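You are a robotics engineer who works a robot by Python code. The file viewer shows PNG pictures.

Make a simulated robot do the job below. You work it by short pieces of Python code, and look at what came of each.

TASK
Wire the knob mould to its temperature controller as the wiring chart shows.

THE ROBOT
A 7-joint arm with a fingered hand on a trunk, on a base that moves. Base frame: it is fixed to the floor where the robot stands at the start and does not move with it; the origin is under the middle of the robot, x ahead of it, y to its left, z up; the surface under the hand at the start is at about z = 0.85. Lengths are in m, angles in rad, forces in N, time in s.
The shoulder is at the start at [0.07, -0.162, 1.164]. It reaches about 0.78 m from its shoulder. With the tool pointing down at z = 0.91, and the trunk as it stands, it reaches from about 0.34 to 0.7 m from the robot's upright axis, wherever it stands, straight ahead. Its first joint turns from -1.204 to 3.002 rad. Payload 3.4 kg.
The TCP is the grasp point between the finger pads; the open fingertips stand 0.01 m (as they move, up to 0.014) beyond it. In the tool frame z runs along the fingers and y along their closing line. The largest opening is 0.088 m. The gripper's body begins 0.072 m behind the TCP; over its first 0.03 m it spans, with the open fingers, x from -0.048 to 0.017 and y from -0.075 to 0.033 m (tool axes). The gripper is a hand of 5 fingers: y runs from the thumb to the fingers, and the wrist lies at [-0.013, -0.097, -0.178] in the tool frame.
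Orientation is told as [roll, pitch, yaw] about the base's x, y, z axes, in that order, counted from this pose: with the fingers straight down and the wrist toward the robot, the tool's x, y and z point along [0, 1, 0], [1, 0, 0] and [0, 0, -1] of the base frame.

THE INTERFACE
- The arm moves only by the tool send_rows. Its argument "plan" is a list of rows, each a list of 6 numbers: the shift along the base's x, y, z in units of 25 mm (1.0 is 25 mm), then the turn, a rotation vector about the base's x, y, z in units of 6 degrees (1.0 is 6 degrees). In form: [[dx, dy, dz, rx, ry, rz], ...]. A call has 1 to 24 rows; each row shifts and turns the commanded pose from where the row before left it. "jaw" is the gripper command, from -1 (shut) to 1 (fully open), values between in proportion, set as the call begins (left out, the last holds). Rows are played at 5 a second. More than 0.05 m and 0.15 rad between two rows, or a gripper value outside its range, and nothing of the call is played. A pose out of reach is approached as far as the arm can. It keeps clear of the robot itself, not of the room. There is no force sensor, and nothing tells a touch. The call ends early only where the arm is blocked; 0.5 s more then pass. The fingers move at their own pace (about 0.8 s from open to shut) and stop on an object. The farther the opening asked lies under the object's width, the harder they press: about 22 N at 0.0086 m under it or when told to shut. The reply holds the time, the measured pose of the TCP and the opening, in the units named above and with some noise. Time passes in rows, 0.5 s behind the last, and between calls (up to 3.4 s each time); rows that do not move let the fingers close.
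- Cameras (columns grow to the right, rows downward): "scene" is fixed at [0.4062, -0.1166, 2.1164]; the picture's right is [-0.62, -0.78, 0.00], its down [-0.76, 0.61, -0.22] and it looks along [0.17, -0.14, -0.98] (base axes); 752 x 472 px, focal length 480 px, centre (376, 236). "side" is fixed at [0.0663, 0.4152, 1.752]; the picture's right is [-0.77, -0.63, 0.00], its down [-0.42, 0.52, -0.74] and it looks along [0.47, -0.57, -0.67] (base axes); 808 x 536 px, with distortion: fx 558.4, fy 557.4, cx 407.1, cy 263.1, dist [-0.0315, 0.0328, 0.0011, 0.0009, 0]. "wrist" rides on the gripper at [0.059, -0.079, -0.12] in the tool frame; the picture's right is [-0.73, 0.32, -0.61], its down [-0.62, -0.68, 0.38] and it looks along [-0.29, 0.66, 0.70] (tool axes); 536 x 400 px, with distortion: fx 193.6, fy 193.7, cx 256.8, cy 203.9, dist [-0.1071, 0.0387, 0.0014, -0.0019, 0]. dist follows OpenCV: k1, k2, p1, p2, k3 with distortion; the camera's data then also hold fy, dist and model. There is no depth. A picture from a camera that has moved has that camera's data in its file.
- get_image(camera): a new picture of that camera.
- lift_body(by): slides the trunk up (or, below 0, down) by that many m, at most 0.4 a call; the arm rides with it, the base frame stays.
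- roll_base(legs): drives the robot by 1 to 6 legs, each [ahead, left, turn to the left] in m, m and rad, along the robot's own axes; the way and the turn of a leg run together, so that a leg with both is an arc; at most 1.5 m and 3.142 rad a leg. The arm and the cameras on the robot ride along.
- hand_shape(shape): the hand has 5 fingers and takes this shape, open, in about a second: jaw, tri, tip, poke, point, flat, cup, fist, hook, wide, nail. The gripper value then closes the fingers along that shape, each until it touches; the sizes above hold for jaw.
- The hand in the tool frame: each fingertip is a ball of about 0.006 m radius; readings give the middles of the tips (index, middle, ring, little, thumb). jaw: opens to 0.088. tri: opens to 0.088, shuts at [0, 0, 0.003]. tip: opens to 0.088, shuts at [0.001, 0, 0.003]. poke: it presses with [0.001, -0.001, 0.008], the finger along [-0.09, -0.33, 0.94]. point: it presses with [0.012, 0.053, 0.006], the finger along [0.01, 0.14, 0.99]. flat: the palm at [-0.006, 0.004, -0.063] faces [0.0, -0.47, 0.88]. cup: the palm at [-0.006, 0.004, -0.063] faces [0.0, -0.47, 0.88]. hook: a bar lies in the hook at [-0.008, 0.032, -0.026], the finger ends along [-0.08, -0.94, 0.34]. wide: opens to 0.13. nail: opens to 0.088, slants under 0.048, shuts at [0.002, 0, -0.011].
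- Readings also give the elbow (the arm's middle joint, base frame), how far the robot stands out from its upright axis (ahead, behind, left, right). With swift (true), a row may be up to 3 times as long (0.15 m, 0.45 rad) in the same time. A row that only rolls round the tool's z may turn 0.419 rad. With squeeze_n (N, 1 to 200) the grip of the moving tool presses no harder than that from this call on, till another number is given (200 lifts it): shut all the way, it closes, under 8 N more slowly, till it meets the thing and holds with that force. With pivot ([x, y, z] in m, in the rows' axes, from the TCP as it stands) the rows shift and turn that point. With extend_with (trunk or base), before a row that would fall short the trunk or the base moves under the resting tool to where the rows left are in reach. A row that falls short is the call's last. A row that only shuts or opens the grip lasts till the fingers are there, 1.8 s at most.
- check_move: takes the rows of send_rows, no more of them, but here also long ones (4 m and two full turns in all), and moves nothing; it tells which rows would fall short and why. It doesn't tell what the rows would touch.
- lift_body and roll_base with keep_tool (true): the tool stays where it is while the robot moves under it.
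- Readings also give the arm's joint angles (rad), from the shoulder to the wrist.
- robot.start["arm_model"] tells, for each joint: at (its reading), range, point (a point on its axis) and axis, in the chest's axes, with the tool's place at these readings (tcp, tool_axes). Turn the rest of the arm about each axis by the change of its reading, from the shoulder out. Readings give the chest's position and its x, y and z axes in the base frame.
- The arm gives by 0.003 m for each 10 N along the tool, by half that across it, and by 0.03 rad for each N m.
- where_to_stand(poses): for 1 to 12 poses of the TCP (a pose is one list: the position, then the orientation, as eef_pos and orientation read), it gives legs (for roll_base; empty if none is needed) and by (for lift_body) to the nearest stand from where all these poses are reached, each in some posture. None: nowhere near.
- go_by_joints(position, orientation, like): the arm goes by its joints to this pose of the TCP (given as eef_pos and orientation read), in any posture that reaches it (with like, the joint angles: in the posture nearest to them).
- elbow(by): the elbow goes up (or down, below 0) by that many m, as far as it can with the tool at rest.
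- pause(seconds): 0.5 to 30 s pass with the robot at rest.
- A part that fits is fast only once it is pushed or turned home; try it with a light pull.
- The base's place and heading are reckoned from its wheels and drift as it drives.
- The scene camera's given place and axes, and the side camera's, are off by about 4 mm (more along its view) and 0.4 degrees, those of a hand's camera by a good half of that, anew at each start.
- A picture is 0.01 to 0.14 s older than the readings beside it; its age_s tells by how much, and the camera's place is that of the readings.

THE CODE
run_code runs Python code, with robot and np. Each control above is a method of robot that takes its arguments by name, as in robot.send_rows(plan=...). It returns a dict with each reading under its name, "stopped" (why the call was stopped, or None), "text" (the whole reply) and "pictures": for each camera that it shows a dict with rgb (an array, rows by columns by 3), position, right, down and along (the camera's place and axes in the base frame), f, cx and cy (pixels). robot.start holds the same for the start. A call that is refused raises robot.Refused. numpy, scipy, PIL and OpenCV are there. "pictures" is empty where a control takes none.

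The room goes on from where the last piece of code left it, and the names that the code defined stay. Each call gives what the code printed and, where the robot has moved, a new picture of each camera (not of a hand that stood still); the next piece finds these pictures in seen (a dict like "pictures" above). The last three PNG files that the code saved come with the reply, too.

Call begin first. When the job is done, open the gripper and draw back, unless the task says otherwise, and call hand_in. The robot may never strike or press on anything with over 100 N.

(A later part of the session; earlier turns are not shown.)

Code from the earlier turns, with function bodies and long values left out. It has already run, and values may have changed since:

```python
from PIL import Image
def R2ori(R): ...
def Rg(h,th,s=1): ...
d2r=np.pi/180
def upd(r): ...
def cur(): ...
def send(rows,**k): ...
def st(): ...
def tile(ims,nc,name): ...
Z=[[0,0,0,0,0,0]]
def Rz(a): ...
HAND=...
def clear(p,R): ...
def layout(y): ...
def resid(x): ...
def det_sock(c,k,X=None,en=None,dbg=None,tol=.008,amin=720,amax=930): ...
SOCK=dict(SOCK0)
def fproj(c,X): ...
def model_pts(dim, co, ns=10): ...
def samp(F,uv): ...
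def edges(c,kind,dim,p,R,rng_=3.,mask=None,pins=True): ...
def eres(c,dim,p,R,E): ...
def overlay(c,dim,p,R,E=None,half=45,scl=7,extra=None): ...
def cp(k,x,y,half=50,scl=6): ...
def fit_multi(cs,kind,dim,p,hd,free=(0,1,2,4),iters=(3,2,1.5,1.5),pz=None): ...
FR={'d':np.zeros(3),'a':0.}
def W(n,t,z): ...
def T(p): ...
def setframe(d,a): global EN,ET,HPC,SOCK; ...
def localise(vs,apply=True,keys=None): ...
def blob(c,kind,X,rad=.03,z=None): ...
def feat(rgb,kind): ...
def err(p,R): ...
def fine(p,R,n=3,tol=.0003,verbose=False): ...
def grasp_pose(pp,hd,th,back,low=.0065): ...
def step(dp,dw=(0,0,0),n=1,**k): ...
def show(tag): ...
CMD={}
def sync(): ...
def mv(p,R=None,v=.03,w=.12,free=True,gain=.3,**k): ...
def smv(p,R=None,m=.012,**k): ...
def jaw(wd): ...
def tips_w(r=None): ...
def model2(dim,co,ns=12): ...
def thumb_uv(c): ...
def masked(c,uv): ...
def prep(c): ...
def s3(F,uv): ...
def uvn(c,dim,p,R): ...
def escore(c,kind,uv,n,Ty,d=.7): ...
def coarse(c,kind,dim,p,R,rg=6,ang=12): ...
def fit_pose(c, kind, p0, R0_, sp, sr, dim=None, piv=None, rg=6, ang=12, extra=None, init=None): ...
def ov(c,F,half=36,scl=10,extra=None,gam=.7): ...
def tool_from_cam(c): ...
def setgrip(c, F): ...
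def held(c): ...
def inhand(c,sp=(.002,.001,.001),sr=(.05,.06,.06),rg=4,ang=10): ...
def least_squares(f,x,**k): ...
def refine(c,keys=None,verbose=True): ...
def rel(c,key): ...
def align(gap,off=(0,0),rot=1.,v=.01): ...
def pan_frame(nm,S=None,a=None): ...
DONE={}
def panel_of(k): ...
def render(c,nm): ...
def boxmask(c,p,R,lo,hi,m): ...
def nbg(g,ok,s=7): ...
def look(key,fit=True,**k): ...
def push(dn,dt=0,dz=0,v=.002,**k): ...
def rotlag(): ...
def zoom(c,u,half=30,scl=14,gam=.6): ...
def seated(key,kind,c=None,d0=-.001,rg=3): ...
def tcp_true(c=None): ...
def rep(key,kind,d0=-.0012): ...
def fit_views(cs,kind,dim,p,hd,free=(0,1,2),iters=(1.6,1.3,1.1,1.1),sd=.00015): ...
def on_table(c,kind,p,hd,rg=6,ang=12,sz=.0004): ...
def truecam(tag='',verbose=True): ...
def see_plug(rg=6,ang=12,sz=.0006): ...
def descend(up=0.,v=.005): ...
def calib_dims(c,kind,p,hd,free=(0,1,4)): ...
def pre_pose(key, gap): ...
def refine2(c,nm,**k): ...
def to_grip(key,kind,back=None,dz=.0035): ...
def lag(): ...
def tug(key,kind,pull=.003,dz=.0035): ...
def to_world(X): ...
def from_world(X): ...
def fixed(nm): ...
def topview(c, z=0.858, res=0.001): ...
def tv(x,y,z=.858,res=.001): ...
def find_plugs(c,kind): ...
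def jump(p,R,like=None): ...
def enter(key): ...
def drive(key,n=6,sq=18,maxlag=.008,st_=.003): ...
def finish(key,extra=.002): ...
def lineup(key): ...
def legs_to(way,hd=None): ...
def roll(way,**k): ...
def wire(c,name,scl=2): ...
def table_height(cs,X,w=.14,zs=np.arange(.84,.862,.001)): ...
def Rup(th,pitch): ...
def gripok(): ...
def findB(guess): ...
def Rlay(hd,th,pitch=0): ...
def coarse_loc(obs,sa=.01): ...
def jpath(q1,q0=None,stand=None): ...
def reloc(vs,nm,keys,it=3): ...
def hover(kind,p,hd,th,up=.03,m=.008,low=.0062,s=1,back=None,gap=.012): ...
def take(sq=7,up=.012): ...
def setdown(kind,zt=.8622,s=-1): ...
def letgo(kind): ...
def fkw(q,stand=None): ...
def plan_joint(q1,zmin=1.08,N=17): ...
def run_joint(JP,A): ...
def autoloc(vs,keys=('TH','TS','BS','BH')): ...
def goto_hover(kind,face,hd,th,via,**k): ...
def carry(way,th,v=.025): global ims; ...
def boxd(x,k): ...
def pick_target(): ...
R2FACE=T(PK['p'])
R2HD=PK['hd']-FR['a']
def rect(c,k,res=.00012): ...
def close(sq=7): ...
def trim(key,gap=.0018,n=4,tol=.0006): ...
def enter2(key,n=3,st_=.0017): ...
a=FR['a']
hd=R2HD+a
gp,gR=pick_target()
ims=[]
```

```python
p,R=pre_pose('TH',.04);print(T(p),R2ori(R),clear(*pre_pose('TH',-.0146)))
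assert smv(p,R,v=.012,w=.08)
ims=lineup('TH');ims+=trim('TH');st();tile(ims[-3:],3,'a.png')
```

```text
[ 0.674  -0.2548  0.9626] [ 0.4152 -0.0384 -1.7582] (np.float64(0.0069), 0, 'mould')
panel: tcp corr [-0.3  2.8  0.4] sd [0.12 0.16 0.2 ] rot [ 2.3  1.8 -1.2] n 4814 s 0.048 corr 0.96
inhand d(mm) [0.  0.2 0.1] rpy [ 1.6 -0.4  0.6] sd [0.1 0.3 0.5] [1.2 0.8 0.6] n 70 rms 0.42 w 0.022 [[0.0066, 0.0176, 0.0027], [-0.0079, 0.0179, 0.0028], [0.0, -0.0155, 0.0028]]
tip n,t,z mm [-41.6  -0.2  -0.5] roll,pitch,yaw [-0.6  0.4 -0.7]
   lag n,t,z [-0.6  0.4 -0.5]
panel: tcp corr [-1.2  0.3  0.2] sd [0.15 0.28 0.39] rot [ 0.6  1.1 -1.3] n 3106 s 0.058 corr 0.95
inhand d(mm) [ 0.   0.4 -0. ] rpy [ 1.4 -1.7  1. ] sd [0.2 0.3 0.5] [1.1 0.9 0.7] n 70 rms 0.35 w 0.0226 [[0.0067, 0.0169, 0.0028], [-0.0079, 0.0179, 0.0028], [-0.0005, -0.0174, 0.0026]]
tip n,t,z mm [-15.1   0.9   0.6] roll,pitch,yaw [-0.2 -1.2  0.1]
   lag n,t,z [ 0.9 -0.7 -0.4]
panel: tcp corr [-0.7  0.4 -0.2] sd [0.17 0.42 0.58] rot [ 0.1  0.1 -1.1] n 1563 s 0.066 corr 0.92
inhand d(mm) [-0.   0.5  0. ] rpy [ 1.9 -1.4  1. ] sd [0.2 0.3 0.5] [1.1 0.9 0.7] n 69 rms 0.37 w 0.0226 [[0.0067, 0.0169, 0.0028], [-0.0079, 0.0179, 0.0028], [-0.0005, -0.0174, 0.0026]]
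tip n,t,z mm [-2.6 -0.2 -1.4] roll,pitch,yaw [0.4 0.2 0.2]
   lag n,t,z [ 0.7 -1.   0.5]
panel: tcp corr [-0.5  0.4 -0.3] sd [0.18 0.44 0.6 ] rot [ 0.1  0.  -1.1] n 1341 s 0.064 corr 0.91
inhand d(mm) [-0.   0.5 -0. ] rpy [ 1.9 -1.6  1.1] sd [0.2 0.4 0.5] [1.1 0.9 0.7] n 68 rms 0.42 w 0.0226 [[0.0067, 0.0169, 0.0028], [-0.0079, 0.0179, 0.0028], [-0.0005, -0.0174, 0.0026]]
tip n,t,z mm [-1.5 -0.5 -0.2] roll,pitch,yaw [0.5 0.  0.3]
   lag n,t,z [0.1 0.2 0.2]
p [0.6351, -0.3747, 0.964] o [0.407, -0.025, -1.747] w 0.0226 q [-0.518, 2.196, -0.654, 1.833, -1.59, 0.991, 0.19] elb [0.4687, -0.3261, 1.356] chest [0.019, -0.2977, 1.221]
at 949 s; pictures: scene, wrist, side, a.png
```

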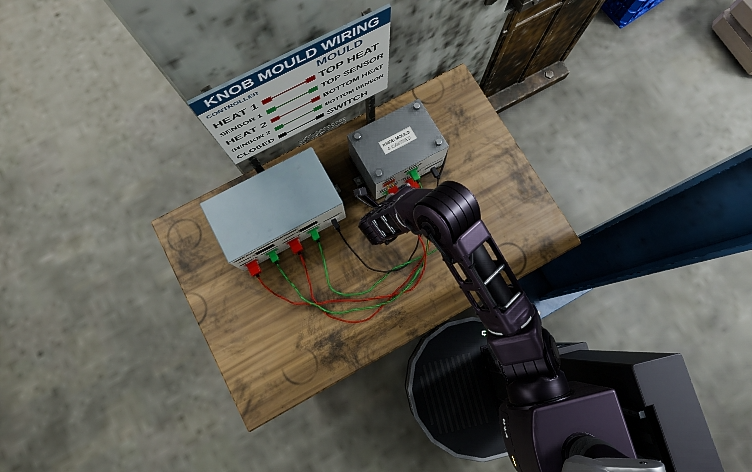

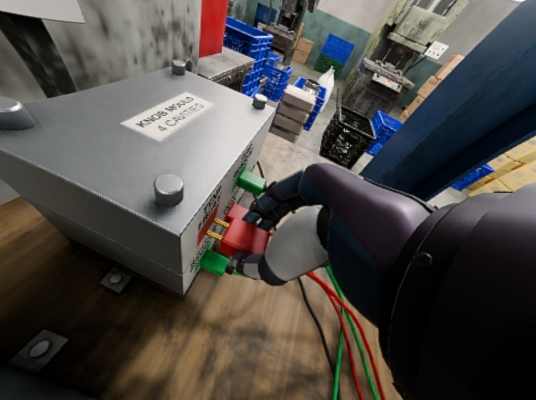

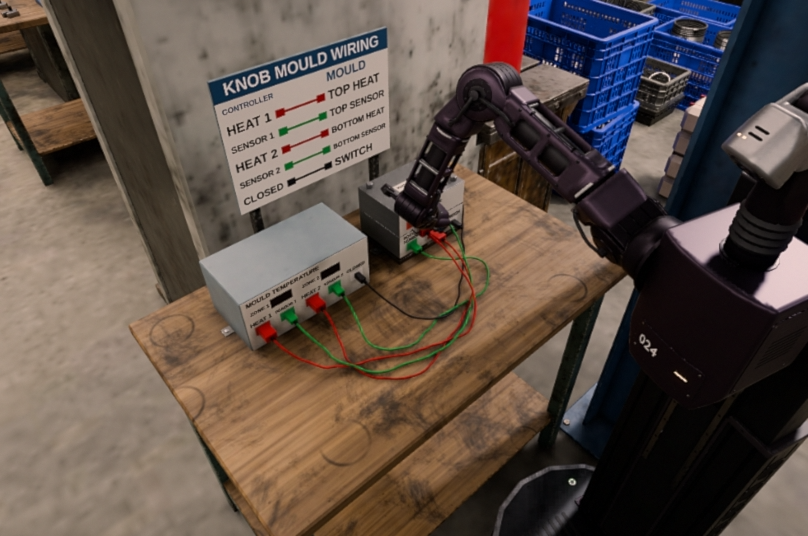

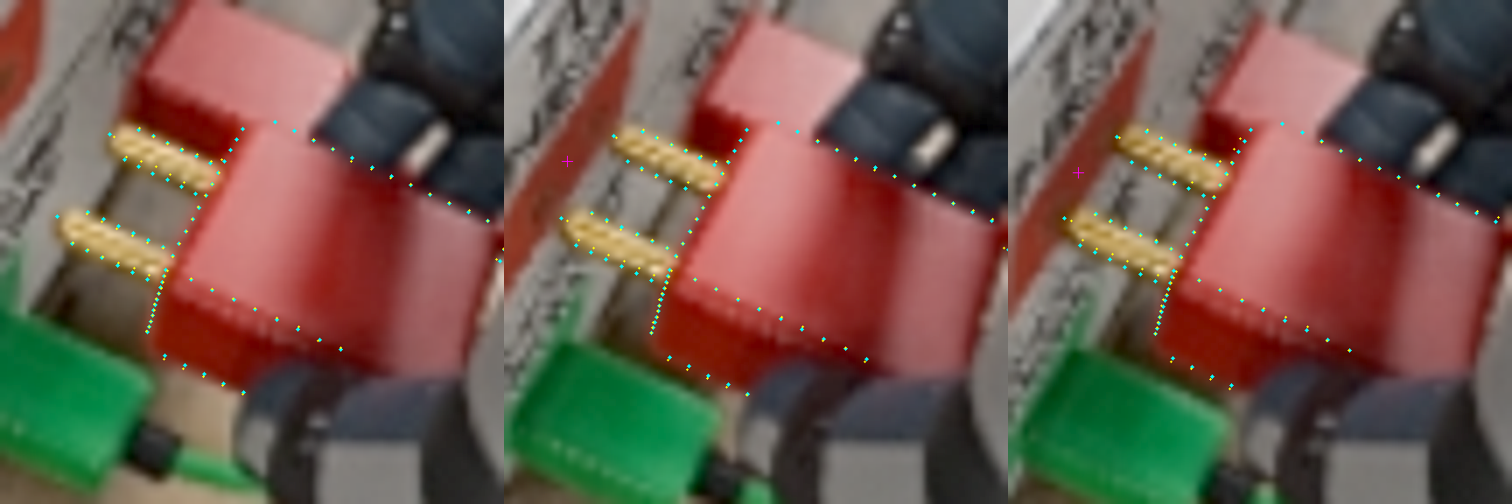

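```python
ims=enter2('TH',4);tile(ims,2,'a.png')
```

```text
panel: tcp corr [-0.6 -0.1  0.1] sd [0.17 0.45 0.6 ] rot [-0.2  0.  -0.8] n 1168 s 0.057 corr 0.9
inhand d(mm) [ 0.1  0.6 -0. ] rpy [ 2.2 -2.6  1.8] sd [0.2 0.3 0.5] [1.1 1.  0.7] n 68 rms 0.39 w 0.0226 [[0.0067, 0.0169, 0.0028], [-0.0079, 0.0179, 0.0028], [-0.0005, -0.0174, 0.0026]]
tip n,t,z mm [-0.3 -0.2  0.8] roll,pitch,yaw [ 0.8 -1.   1. ]
   lag n,t,z [-0.7  0.4 -0.3]
panel: tcp corr [-0.9  0.1 -0.3] sd [0.19 0.52 0.64] rot [-0.   0.  -0.7] n 1077 s 0.064 corr 0.89
inhand d(mm) [0.2 0.5 0.1] rpy [ 2.1 -2.8  2.1] sd [0.2 0.4 0.5] [1.2 1.  0.7] n 68 rms 0.41 w 0.0226 [[0.0067, 0.0169, 0.0028], [-0.0079, 0.0175, 0.0033], [-0.0005, -0.0174, 0.0026]]
tip n,t,z mm [ 1.3  0.2 -0.1] roll,pitch,yaw [ 0.7 -1.1  1.2]
   lag n,t,z [0.2 0.2 0.4]
panel: tcp corr [-0.5  0.4 -0.5] sd [0.21 0.59 0.7 ] rot [ 0.2  0.  -0.3] n 919 s 0.078 corr 0.88
inhand d(mm) [-0.2  0.7  0.1] rpy [ 1.9 -0.7  1.4] sd [0.1 0.3 0.5] [1.2 0.8 0.6] n 66 rms 0.28 w 0.0225 [[0.0067, 0.0169, 0.0028], [-0.0079, 0.0175, 0.0033], [-0.0005, -0.0174, 0.0026]]
tip n,t,z mm [ 2.1 -0.2 -0.5] roll,pitch,yaw [0.5 0.9 0.5]
   lag n,t,z [ 0.3  0.3 -0.5]
panel: tcp corr [-0.3 -0.5 -0. ] sd [0.2  0.59 0.7 ] rot [-0.  -0.2 -0.5] n 844 s 0.074 corr 0.87
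inhand d(mm) [-0.3  0.5  0.1] rpy [ 2.6 -0.8  1.2] sd [0.2 0.3 0.5] [1.1 1.  0.7] n 63 rms 0.26 w 0.0226 [[0.0066, 0.0176, 0.0026], [-0.0079, 0.0175, 0.0033], [-0.0005, -0.0174, 0.0026]]
tip n,t,z mm [ 4.  -0.1 -0.4] roll,pitch,yaw [1.3 0.9 0.2]
   lag n,t,z [ 0.4  0.  -0.5]
entered
at 954 s; pictures: scene, wrist, side, a.png
```

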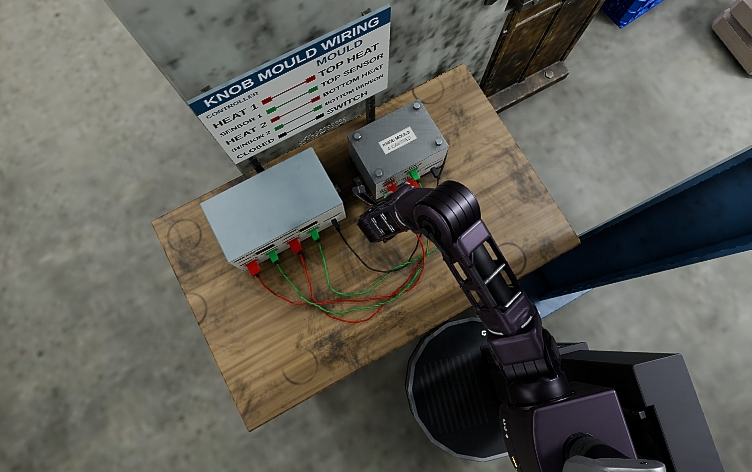

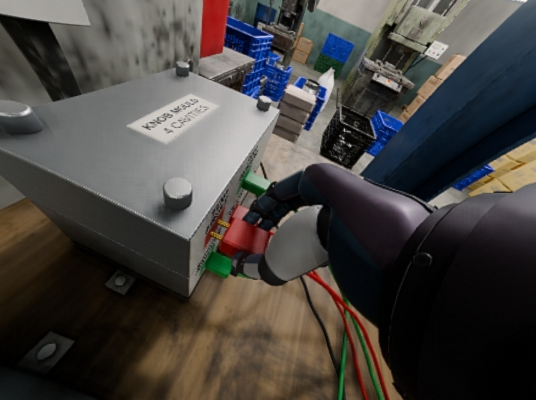

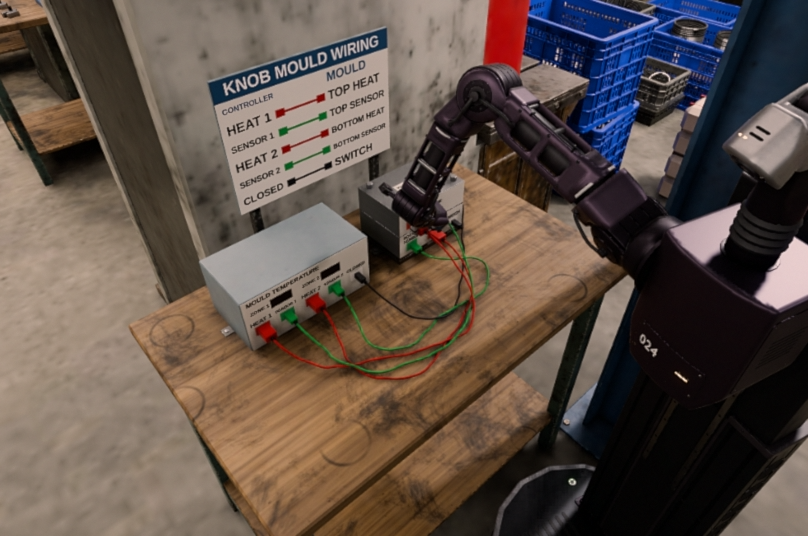

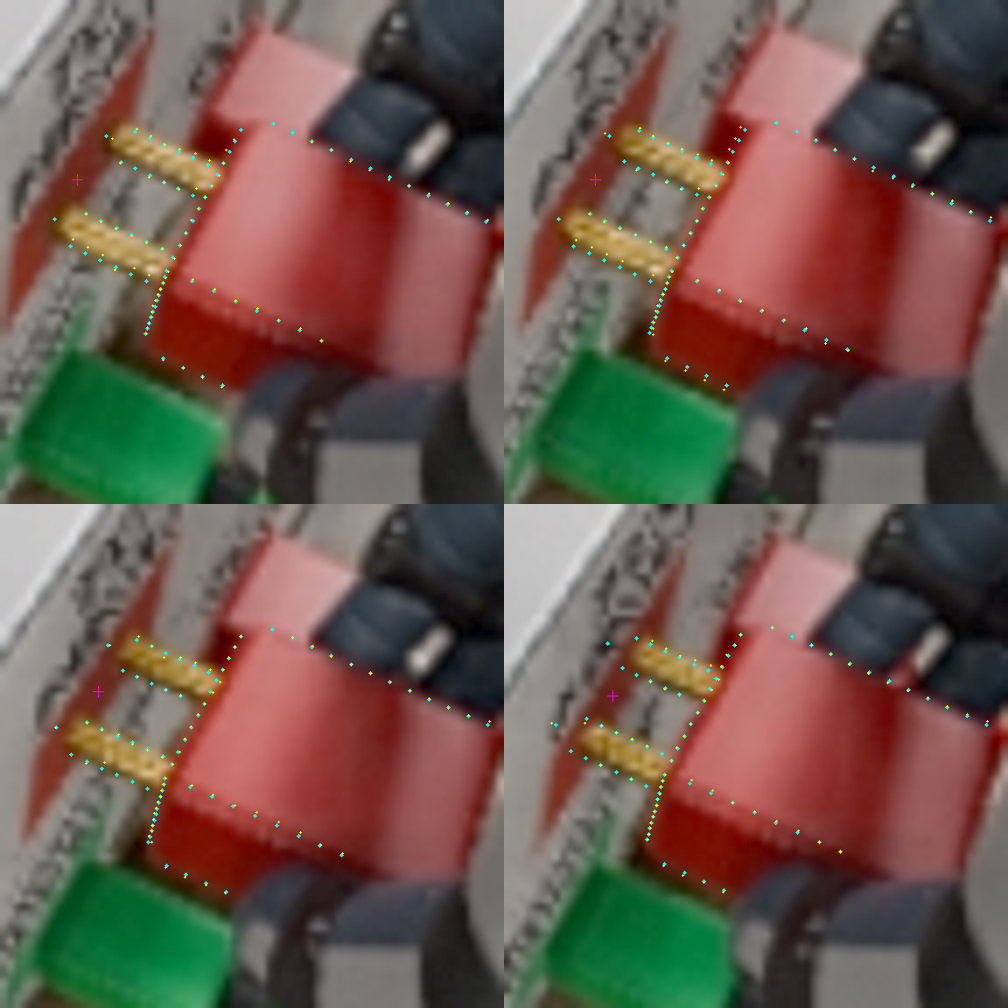

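```python
ims=drive('TH',6);st();tile(ims,3,'a.png');print(np.round(Rz(HPC).T@(cur()[0]-SOCK['TH'])*1000,1))
```

```text
panel: tcp corr [-0.6  0.8 -0.7] sd [0.21 0.62 0.76] rot [ 0.4 -0.  -0.5] n 807 s 0.083 corr 0.85
inhand d(mm) [-0.5  0.   0.1] rpy [ 1.7 -0.5  3.3] sd [0.2 0.3 0.5] [1.3 1.  0.7] n 67 rms 0.35 w 0.02 [[0.0077, 0.0168, 0.003], [-0.0071, 0.0177, 0.0027], [-0.0008, -0.0154, 0.0015]]
tip n,t,z mm [ 5.3 -1.  -1.2] roll,pitch,yaw [0.4 1.  2.3]
   lag n,t,z [ 1.1  0.5 -0.3]
panel: tcp corr [-0.9 -0.1 -0.3] sd [0.22 0.68 0.8 ] rot [ 0.  -0.  -0.5] n 650 s 0.088 corr 0.85
inhand d(mm) [-0.5 -0.1  0.2] rpy [ 2.1 -2.2  1.7] sd [0.1 0.3 0.5] [1.3 1.  0.7] n 65 rms 0.29 w 0.0205 [[0.007, 0.0175, 0.0031], [-0.0071, 0.0177, 0.0027], [-0.0008, -0.0154, 0.0015]]
tip n,t,z mm [8.1 0.  0.4] roll,pitch,yaw [ 0.8 -0.6  0.7]
   lag n,t,z [2.8 0.4 0.1]
panel: tcp corr [ 0.1 -0.  -0.1] sd [0.2  0.64 0.8 ] rot [ 0.  -0.3 -0.2] n 481 s 0.068 corr 0.86
inhand d(mm) [-1.1  0.   0.1] rpy [ 2.9 -0.7  1.3] sd [0.1 0.3 0.5] [1.3 0.8 0.6] n 62 rms 0.32 w 0.0204 [[0.007, 0.0175, 0.0031], [-0.0067, 0.0172, 0.0032], [-0.0008, -0.0154, 0.0015]]
tip n,t,z mm [ 9.4 -1.2 -0.7] roll,pitch,yaw [1.6 1.1 0.2]
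   lag n,t,z [3.3 0.4 0.2]
panel: tcp corr [ 1.1 -0.5  0.3] sd [0.24 0.66 0.84] rot [-0.3 -0.4  0.1] n 338 s 0.069 corr 0.88
inhand d(mm) [-1.8 -0.1  0.1] rpy [ 2.  -0.2  0.9] sd [0.1 0.3 0.5] [1.4 1.  0.7] n 55 rms 0.31 w 0.0207 [[0.007, 0.0175, 0.0031], [-0.0067, 0.0172, 0.0032], [-0.0008, -0.0154, 0.0015]]
tip n,t,z mm [10.  -0.6 -1. ] roll,pitch,yaw [ 0.7  1.7 -0.2]
   lag n,t,z [ 4.4  0.2 -0.8]
panel: tcp corr [-0.5  0.   0. ] sd [0.22 0.77 0.89] rot [ 0.  -0.  -0.5] n 181 s 0.061 corr 0.84
inhand d(mm) [-0.4  0.3  0. ] rpy [ 2.7 -3.8  0.4] sd [0.2 0.3 0.5] [1.5 1.1 0.8] n 52 rms 0.33 w 0.0207 [[0.007, 0.0175, 0.0031], [-0.0067, 0.0172, 0.0032], [0.0, -0.0159, 0.0023]]
tip n,t,z mm [15.5 -0.6 -0.4] roll,pitch,yaw [ 1.5 -2.  -0.6]
   lag n,t,z [ 3.7  1.1 -0.5]
p [0.6531, -0.3776, 0.9635] o [0.402, -0.024, -1.749] w 0.0207 q [-0.536, 2.159, -0.632, 1.738, -1.56, 1.004, 0.106] elb [0.4749, -0.331, 1.3463] chest [0.0166, -0.299, 1.2221]
[-18.2   0.2   4.3]
at 960 s; pictures: scene, wrist, side, a.png
```

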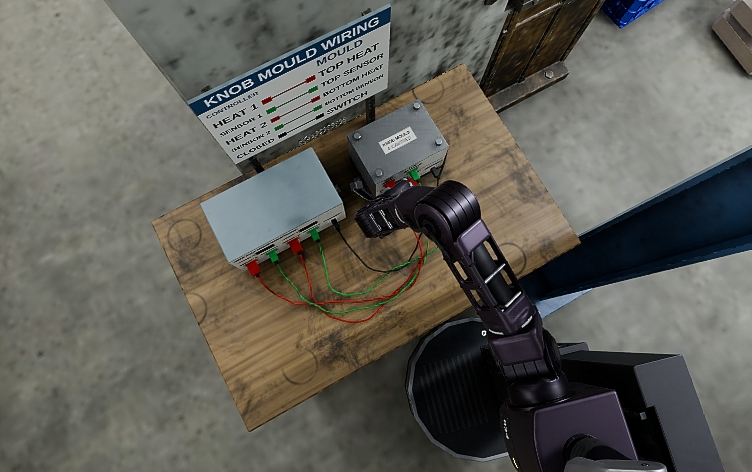

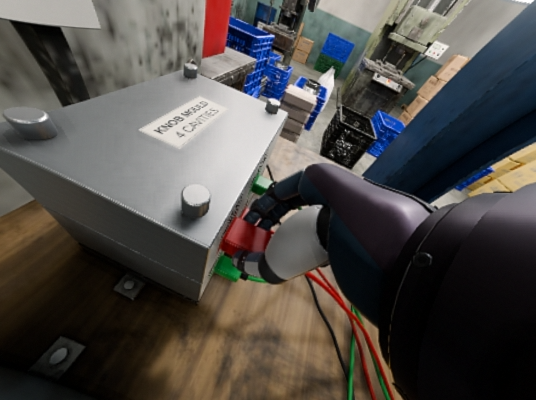

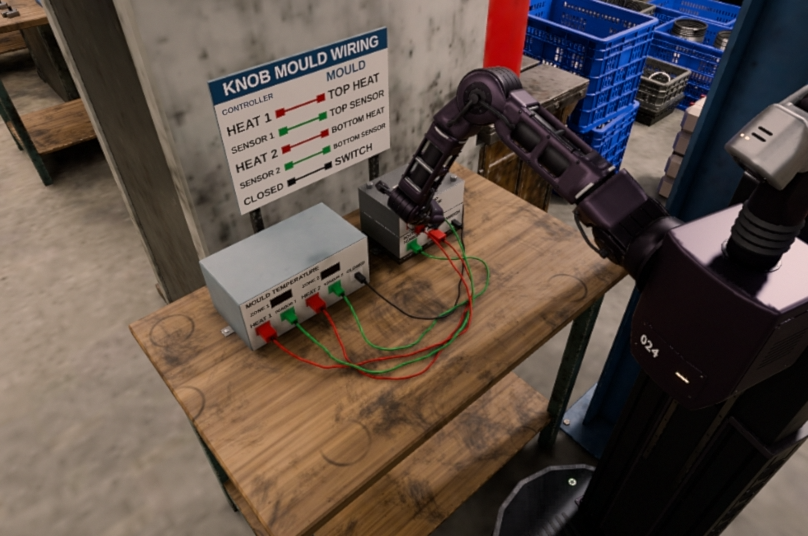

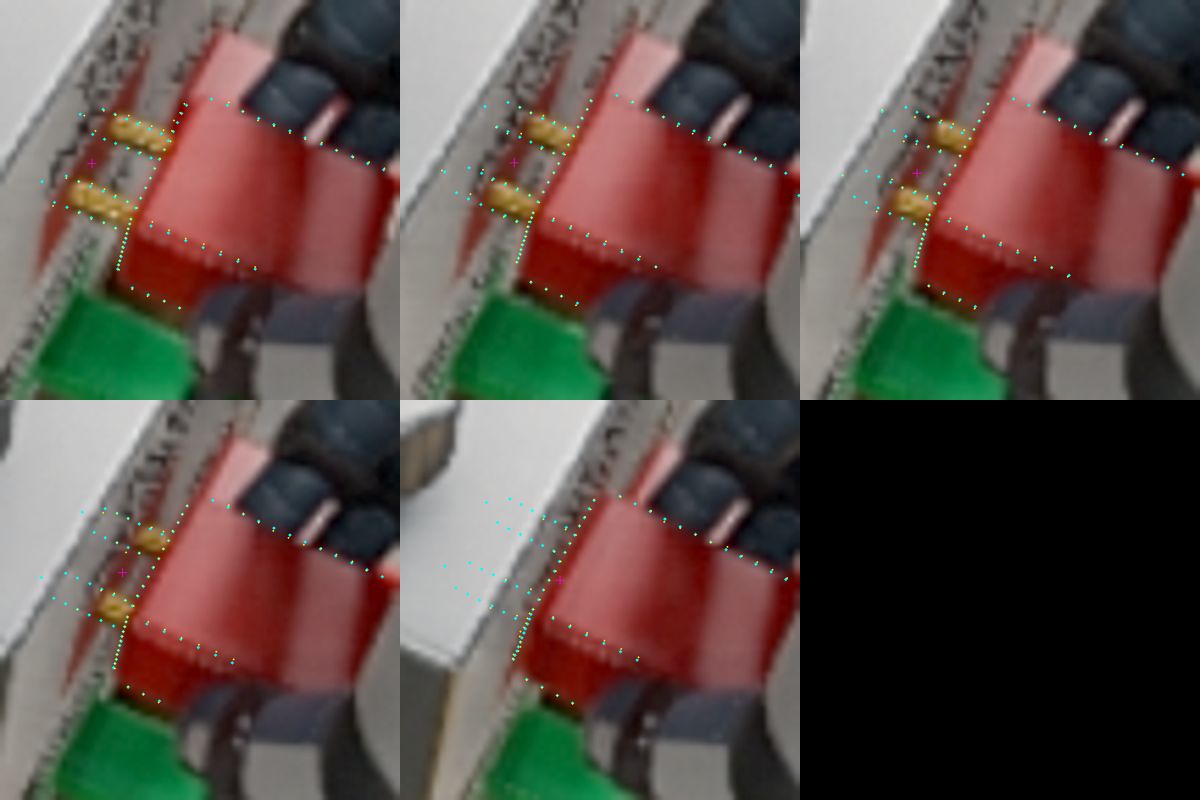

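```python
import inspect
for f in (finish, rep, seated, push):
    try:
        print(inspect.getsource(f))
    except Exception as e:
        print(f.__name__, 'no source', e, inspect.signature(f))
print(DONE)
print(T(np.array(st['eef_pos'])) if isinstance(st, dict) else st)
```

```text
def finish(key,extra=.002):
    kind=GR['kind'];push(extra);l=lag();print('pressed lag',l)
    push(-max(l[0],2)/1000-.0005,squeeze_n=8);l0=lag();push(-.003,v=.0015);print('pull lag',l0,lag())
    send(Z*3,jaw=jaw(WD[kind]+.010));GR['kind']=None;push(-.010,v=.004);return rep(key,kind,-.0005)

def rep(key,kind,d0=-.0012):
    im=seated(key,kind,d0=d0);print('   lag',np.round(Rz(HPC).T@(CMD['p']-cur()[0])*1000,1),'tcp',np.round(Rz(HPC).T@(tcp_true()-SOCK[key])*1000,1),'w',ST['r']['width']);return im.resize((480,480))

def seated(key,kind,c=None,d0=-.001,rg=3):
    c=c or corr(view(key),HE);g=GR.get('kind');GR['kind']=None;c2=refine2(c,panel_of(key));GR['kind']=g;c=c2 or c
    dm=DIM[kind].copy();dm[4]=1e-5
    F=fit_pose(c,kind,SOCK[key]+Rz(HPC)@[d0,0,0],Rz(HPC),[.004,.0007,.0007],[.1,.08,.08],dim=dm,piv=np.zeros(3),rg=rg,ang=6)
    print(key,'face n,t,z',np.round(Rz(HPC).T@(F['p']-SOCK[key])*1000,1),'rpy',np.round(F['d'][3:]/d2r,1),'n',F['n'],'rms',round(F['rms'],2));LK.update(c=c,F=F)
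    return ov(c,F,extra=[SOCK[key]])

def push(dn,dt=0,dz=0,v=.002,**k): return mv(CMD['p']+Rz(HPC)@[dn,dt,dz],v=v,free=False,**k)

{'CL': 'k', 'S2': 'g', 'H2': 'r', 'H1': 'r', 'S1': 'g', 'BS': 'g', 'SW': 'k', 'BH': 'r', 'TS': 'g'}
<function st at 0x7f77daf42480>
at 960 s; pictures: none, as the robot has not moved
```

```python
ims=[finish('TH',extra=.002)]
push(-.010,0,.004,v=.006)
ims.append(rep('TH','r',-.0005))
DONE['TH']='r'
from PIL import Image
im=Image.new('RGB',(960,480))
for i,a in enumerate(ims): im.paste(a,(480*i,0))
im.save('th.png')
```

```text
pressed lag [ 5.4  1.  -0.5]
pull lag [ 1.3  0.3 -1.2] [-1.8  0.7 -1.1]
panel: tcp corr [-1.4 -0.8  0.1] sd [0.19 0.55 0.75] rot [-0.1  0.2 -0.6] n 1935 s 0.12 corr 0.74
TH face n,t,z [0.4 0.4 0.4] rpy [ 2.2 -2.   0.2] n 74 rms 0.29
   lag [ 0.7 -0.8 -0.8] tcp [-33.6   1.2   4.7] w 0.0353
panel: tcp corr [-0.3  0.7 -0.4] sd [0.19 0.42 0.61] rot [ 0.4  0.1 -0.7] n 2510 s 0.083 corr 0.71
TH face n,t,z [0.1 0.1 0.4] rpy [ 2.6  0.5 -2.3] n 69 rms 0.28
   lag [ 0.4 -1.3 -0.2] tcp [-42.2   3.3   7.6] w 0.0353
at 967 s; pictures: scene, wrist, side, th.png
```

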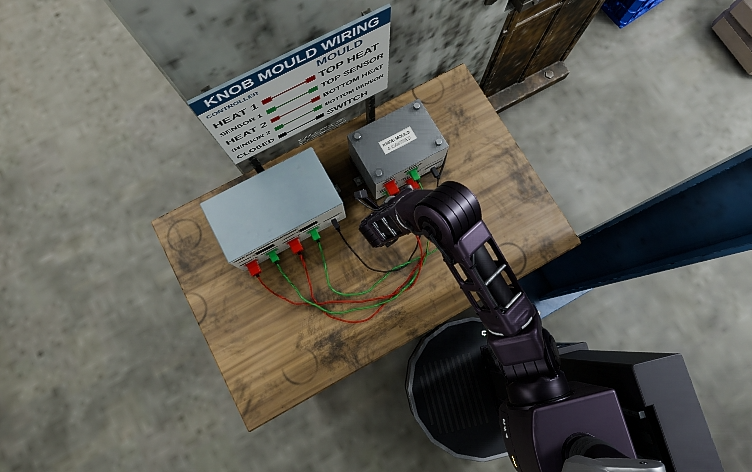

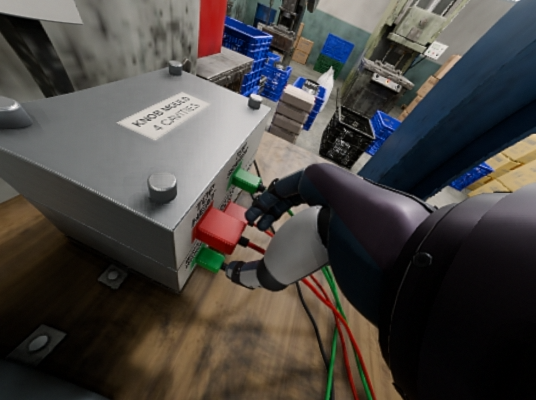

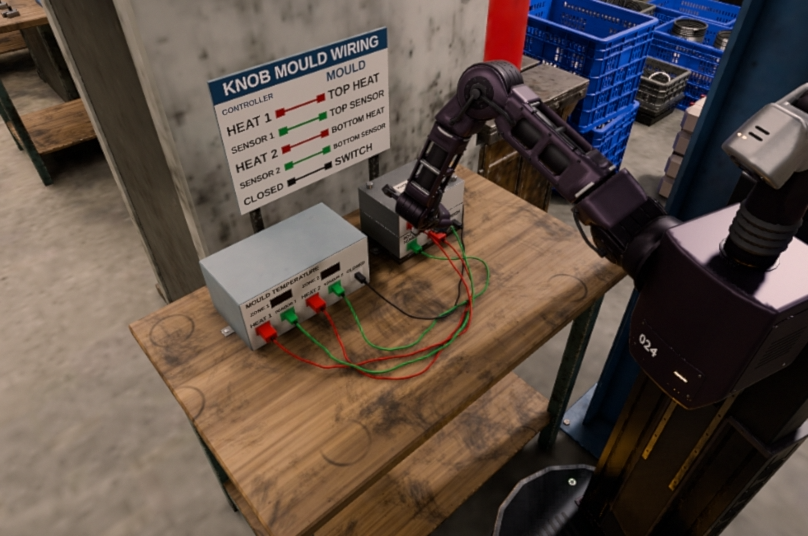

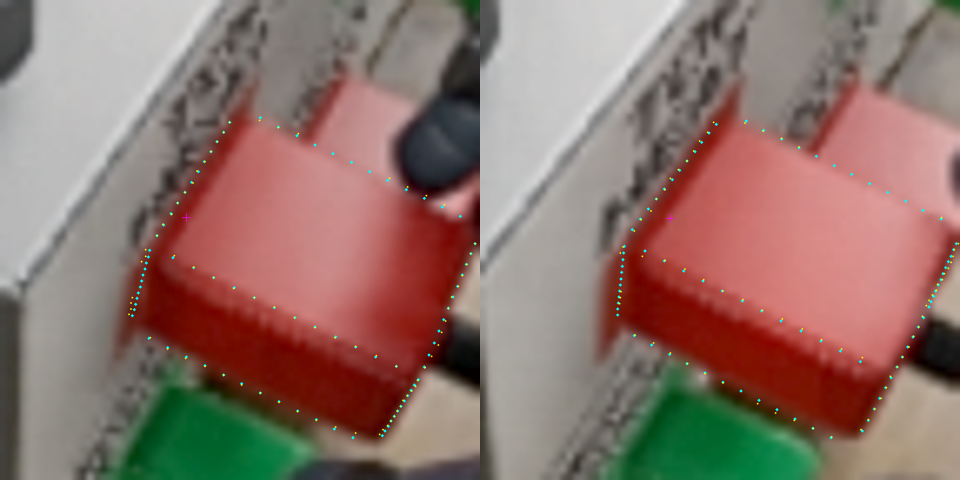

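```python
push(0,0,.045,v=.012); print(np.round(lag(),1))
push(-.05,0,.02,v=.02); print(np.round(lag(),1)); sync()
print(np.round(T(cur()[0]),3))
```

```text
[2.1 0.1 0.7]
[ 0.1  0.1 -0.3]
[ 0.659 -0.255  1.032]
at 969 s; pictures: scene, wrist, side
```

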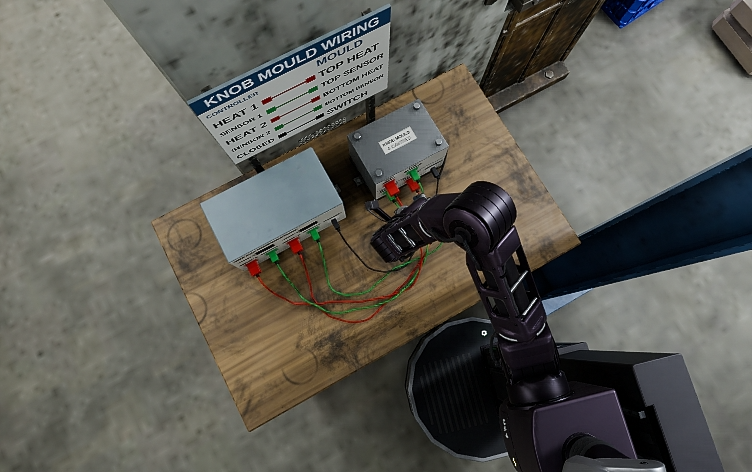

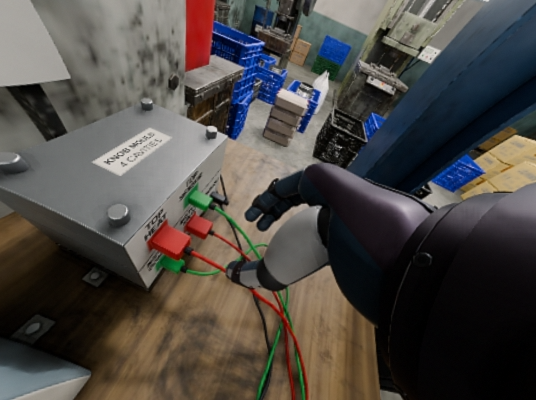

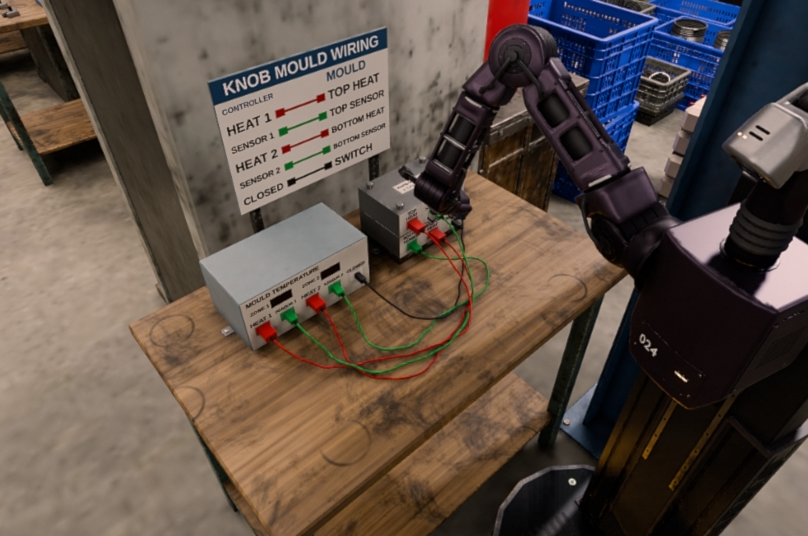

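```python
send(Z*4,jaw=1)
ok=smv(W(.58,-.40,1.07),Rg(-30*d2r,20*d2r)); print(ok)
print(np.round(T(cur()[0]),3))
```

```text
True
[ 0.579 -0.4    1.069]
at 977 s; pictures: scene, wrist, side
```

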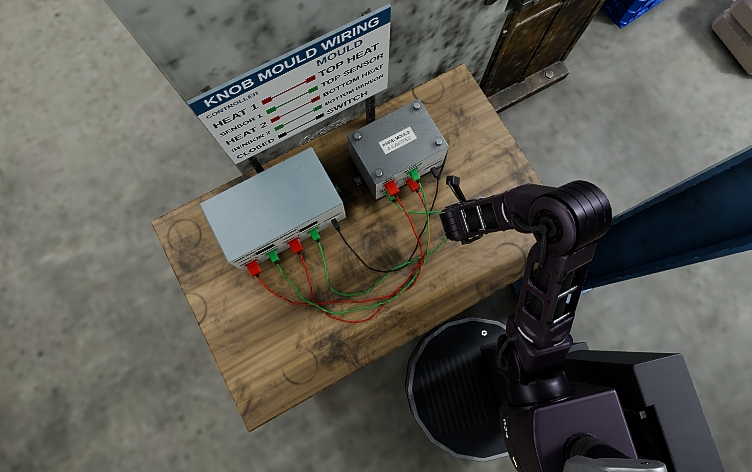

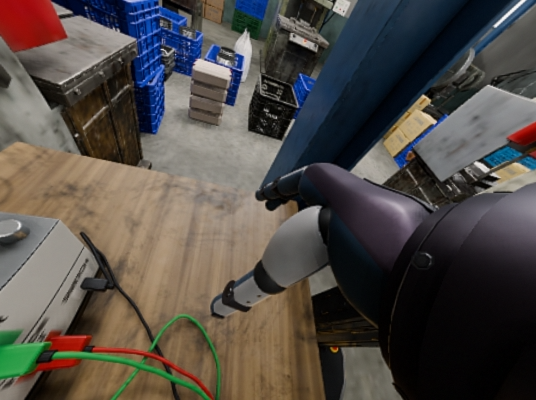

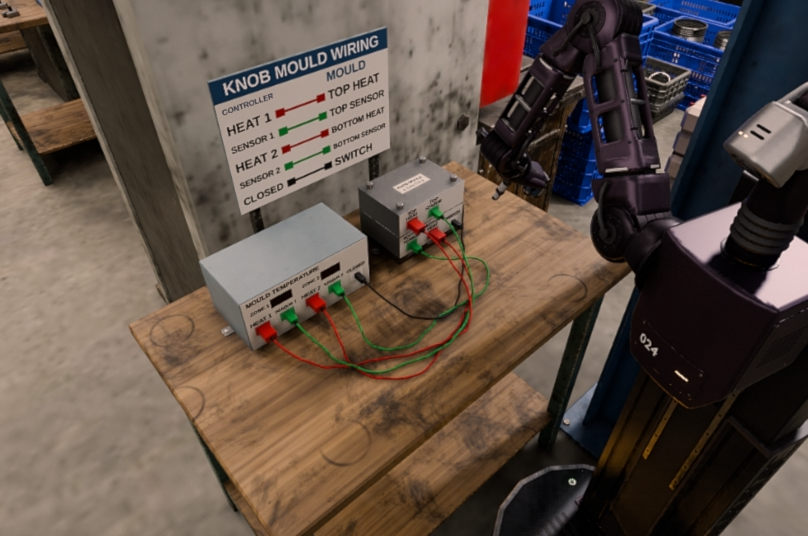

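```python
upd(robot.pause(seconds=3))
def avg(nm,n=8):
    cs=[robot.get_image(camera=nm)['pictures'][nm]['rgb'].astype(float) for _ in range(n)]
    return np.clip(np.mean(cs,0),0,255).astype(np.uint8)
a=avg('side'); b=avg('scene')
Image.fromarray(a).crop((230,150,510,400)).resize((1400,1250),Image.LANCZOS).save('f_side.png')
Image.fromarray(b).crop((225,140,465,340)).resize((1440,1200),Image.LANCZOS).save('f_scene.png')
Image.fromarray(a).crop((200,20,400,220)).resize((1000,1000),Image.LANCZOS).save('f_chart.png')
```

```text
at 980 s; pictures: scene, wrist, side, f_side.png, f_scene.png, f_chart.png
```

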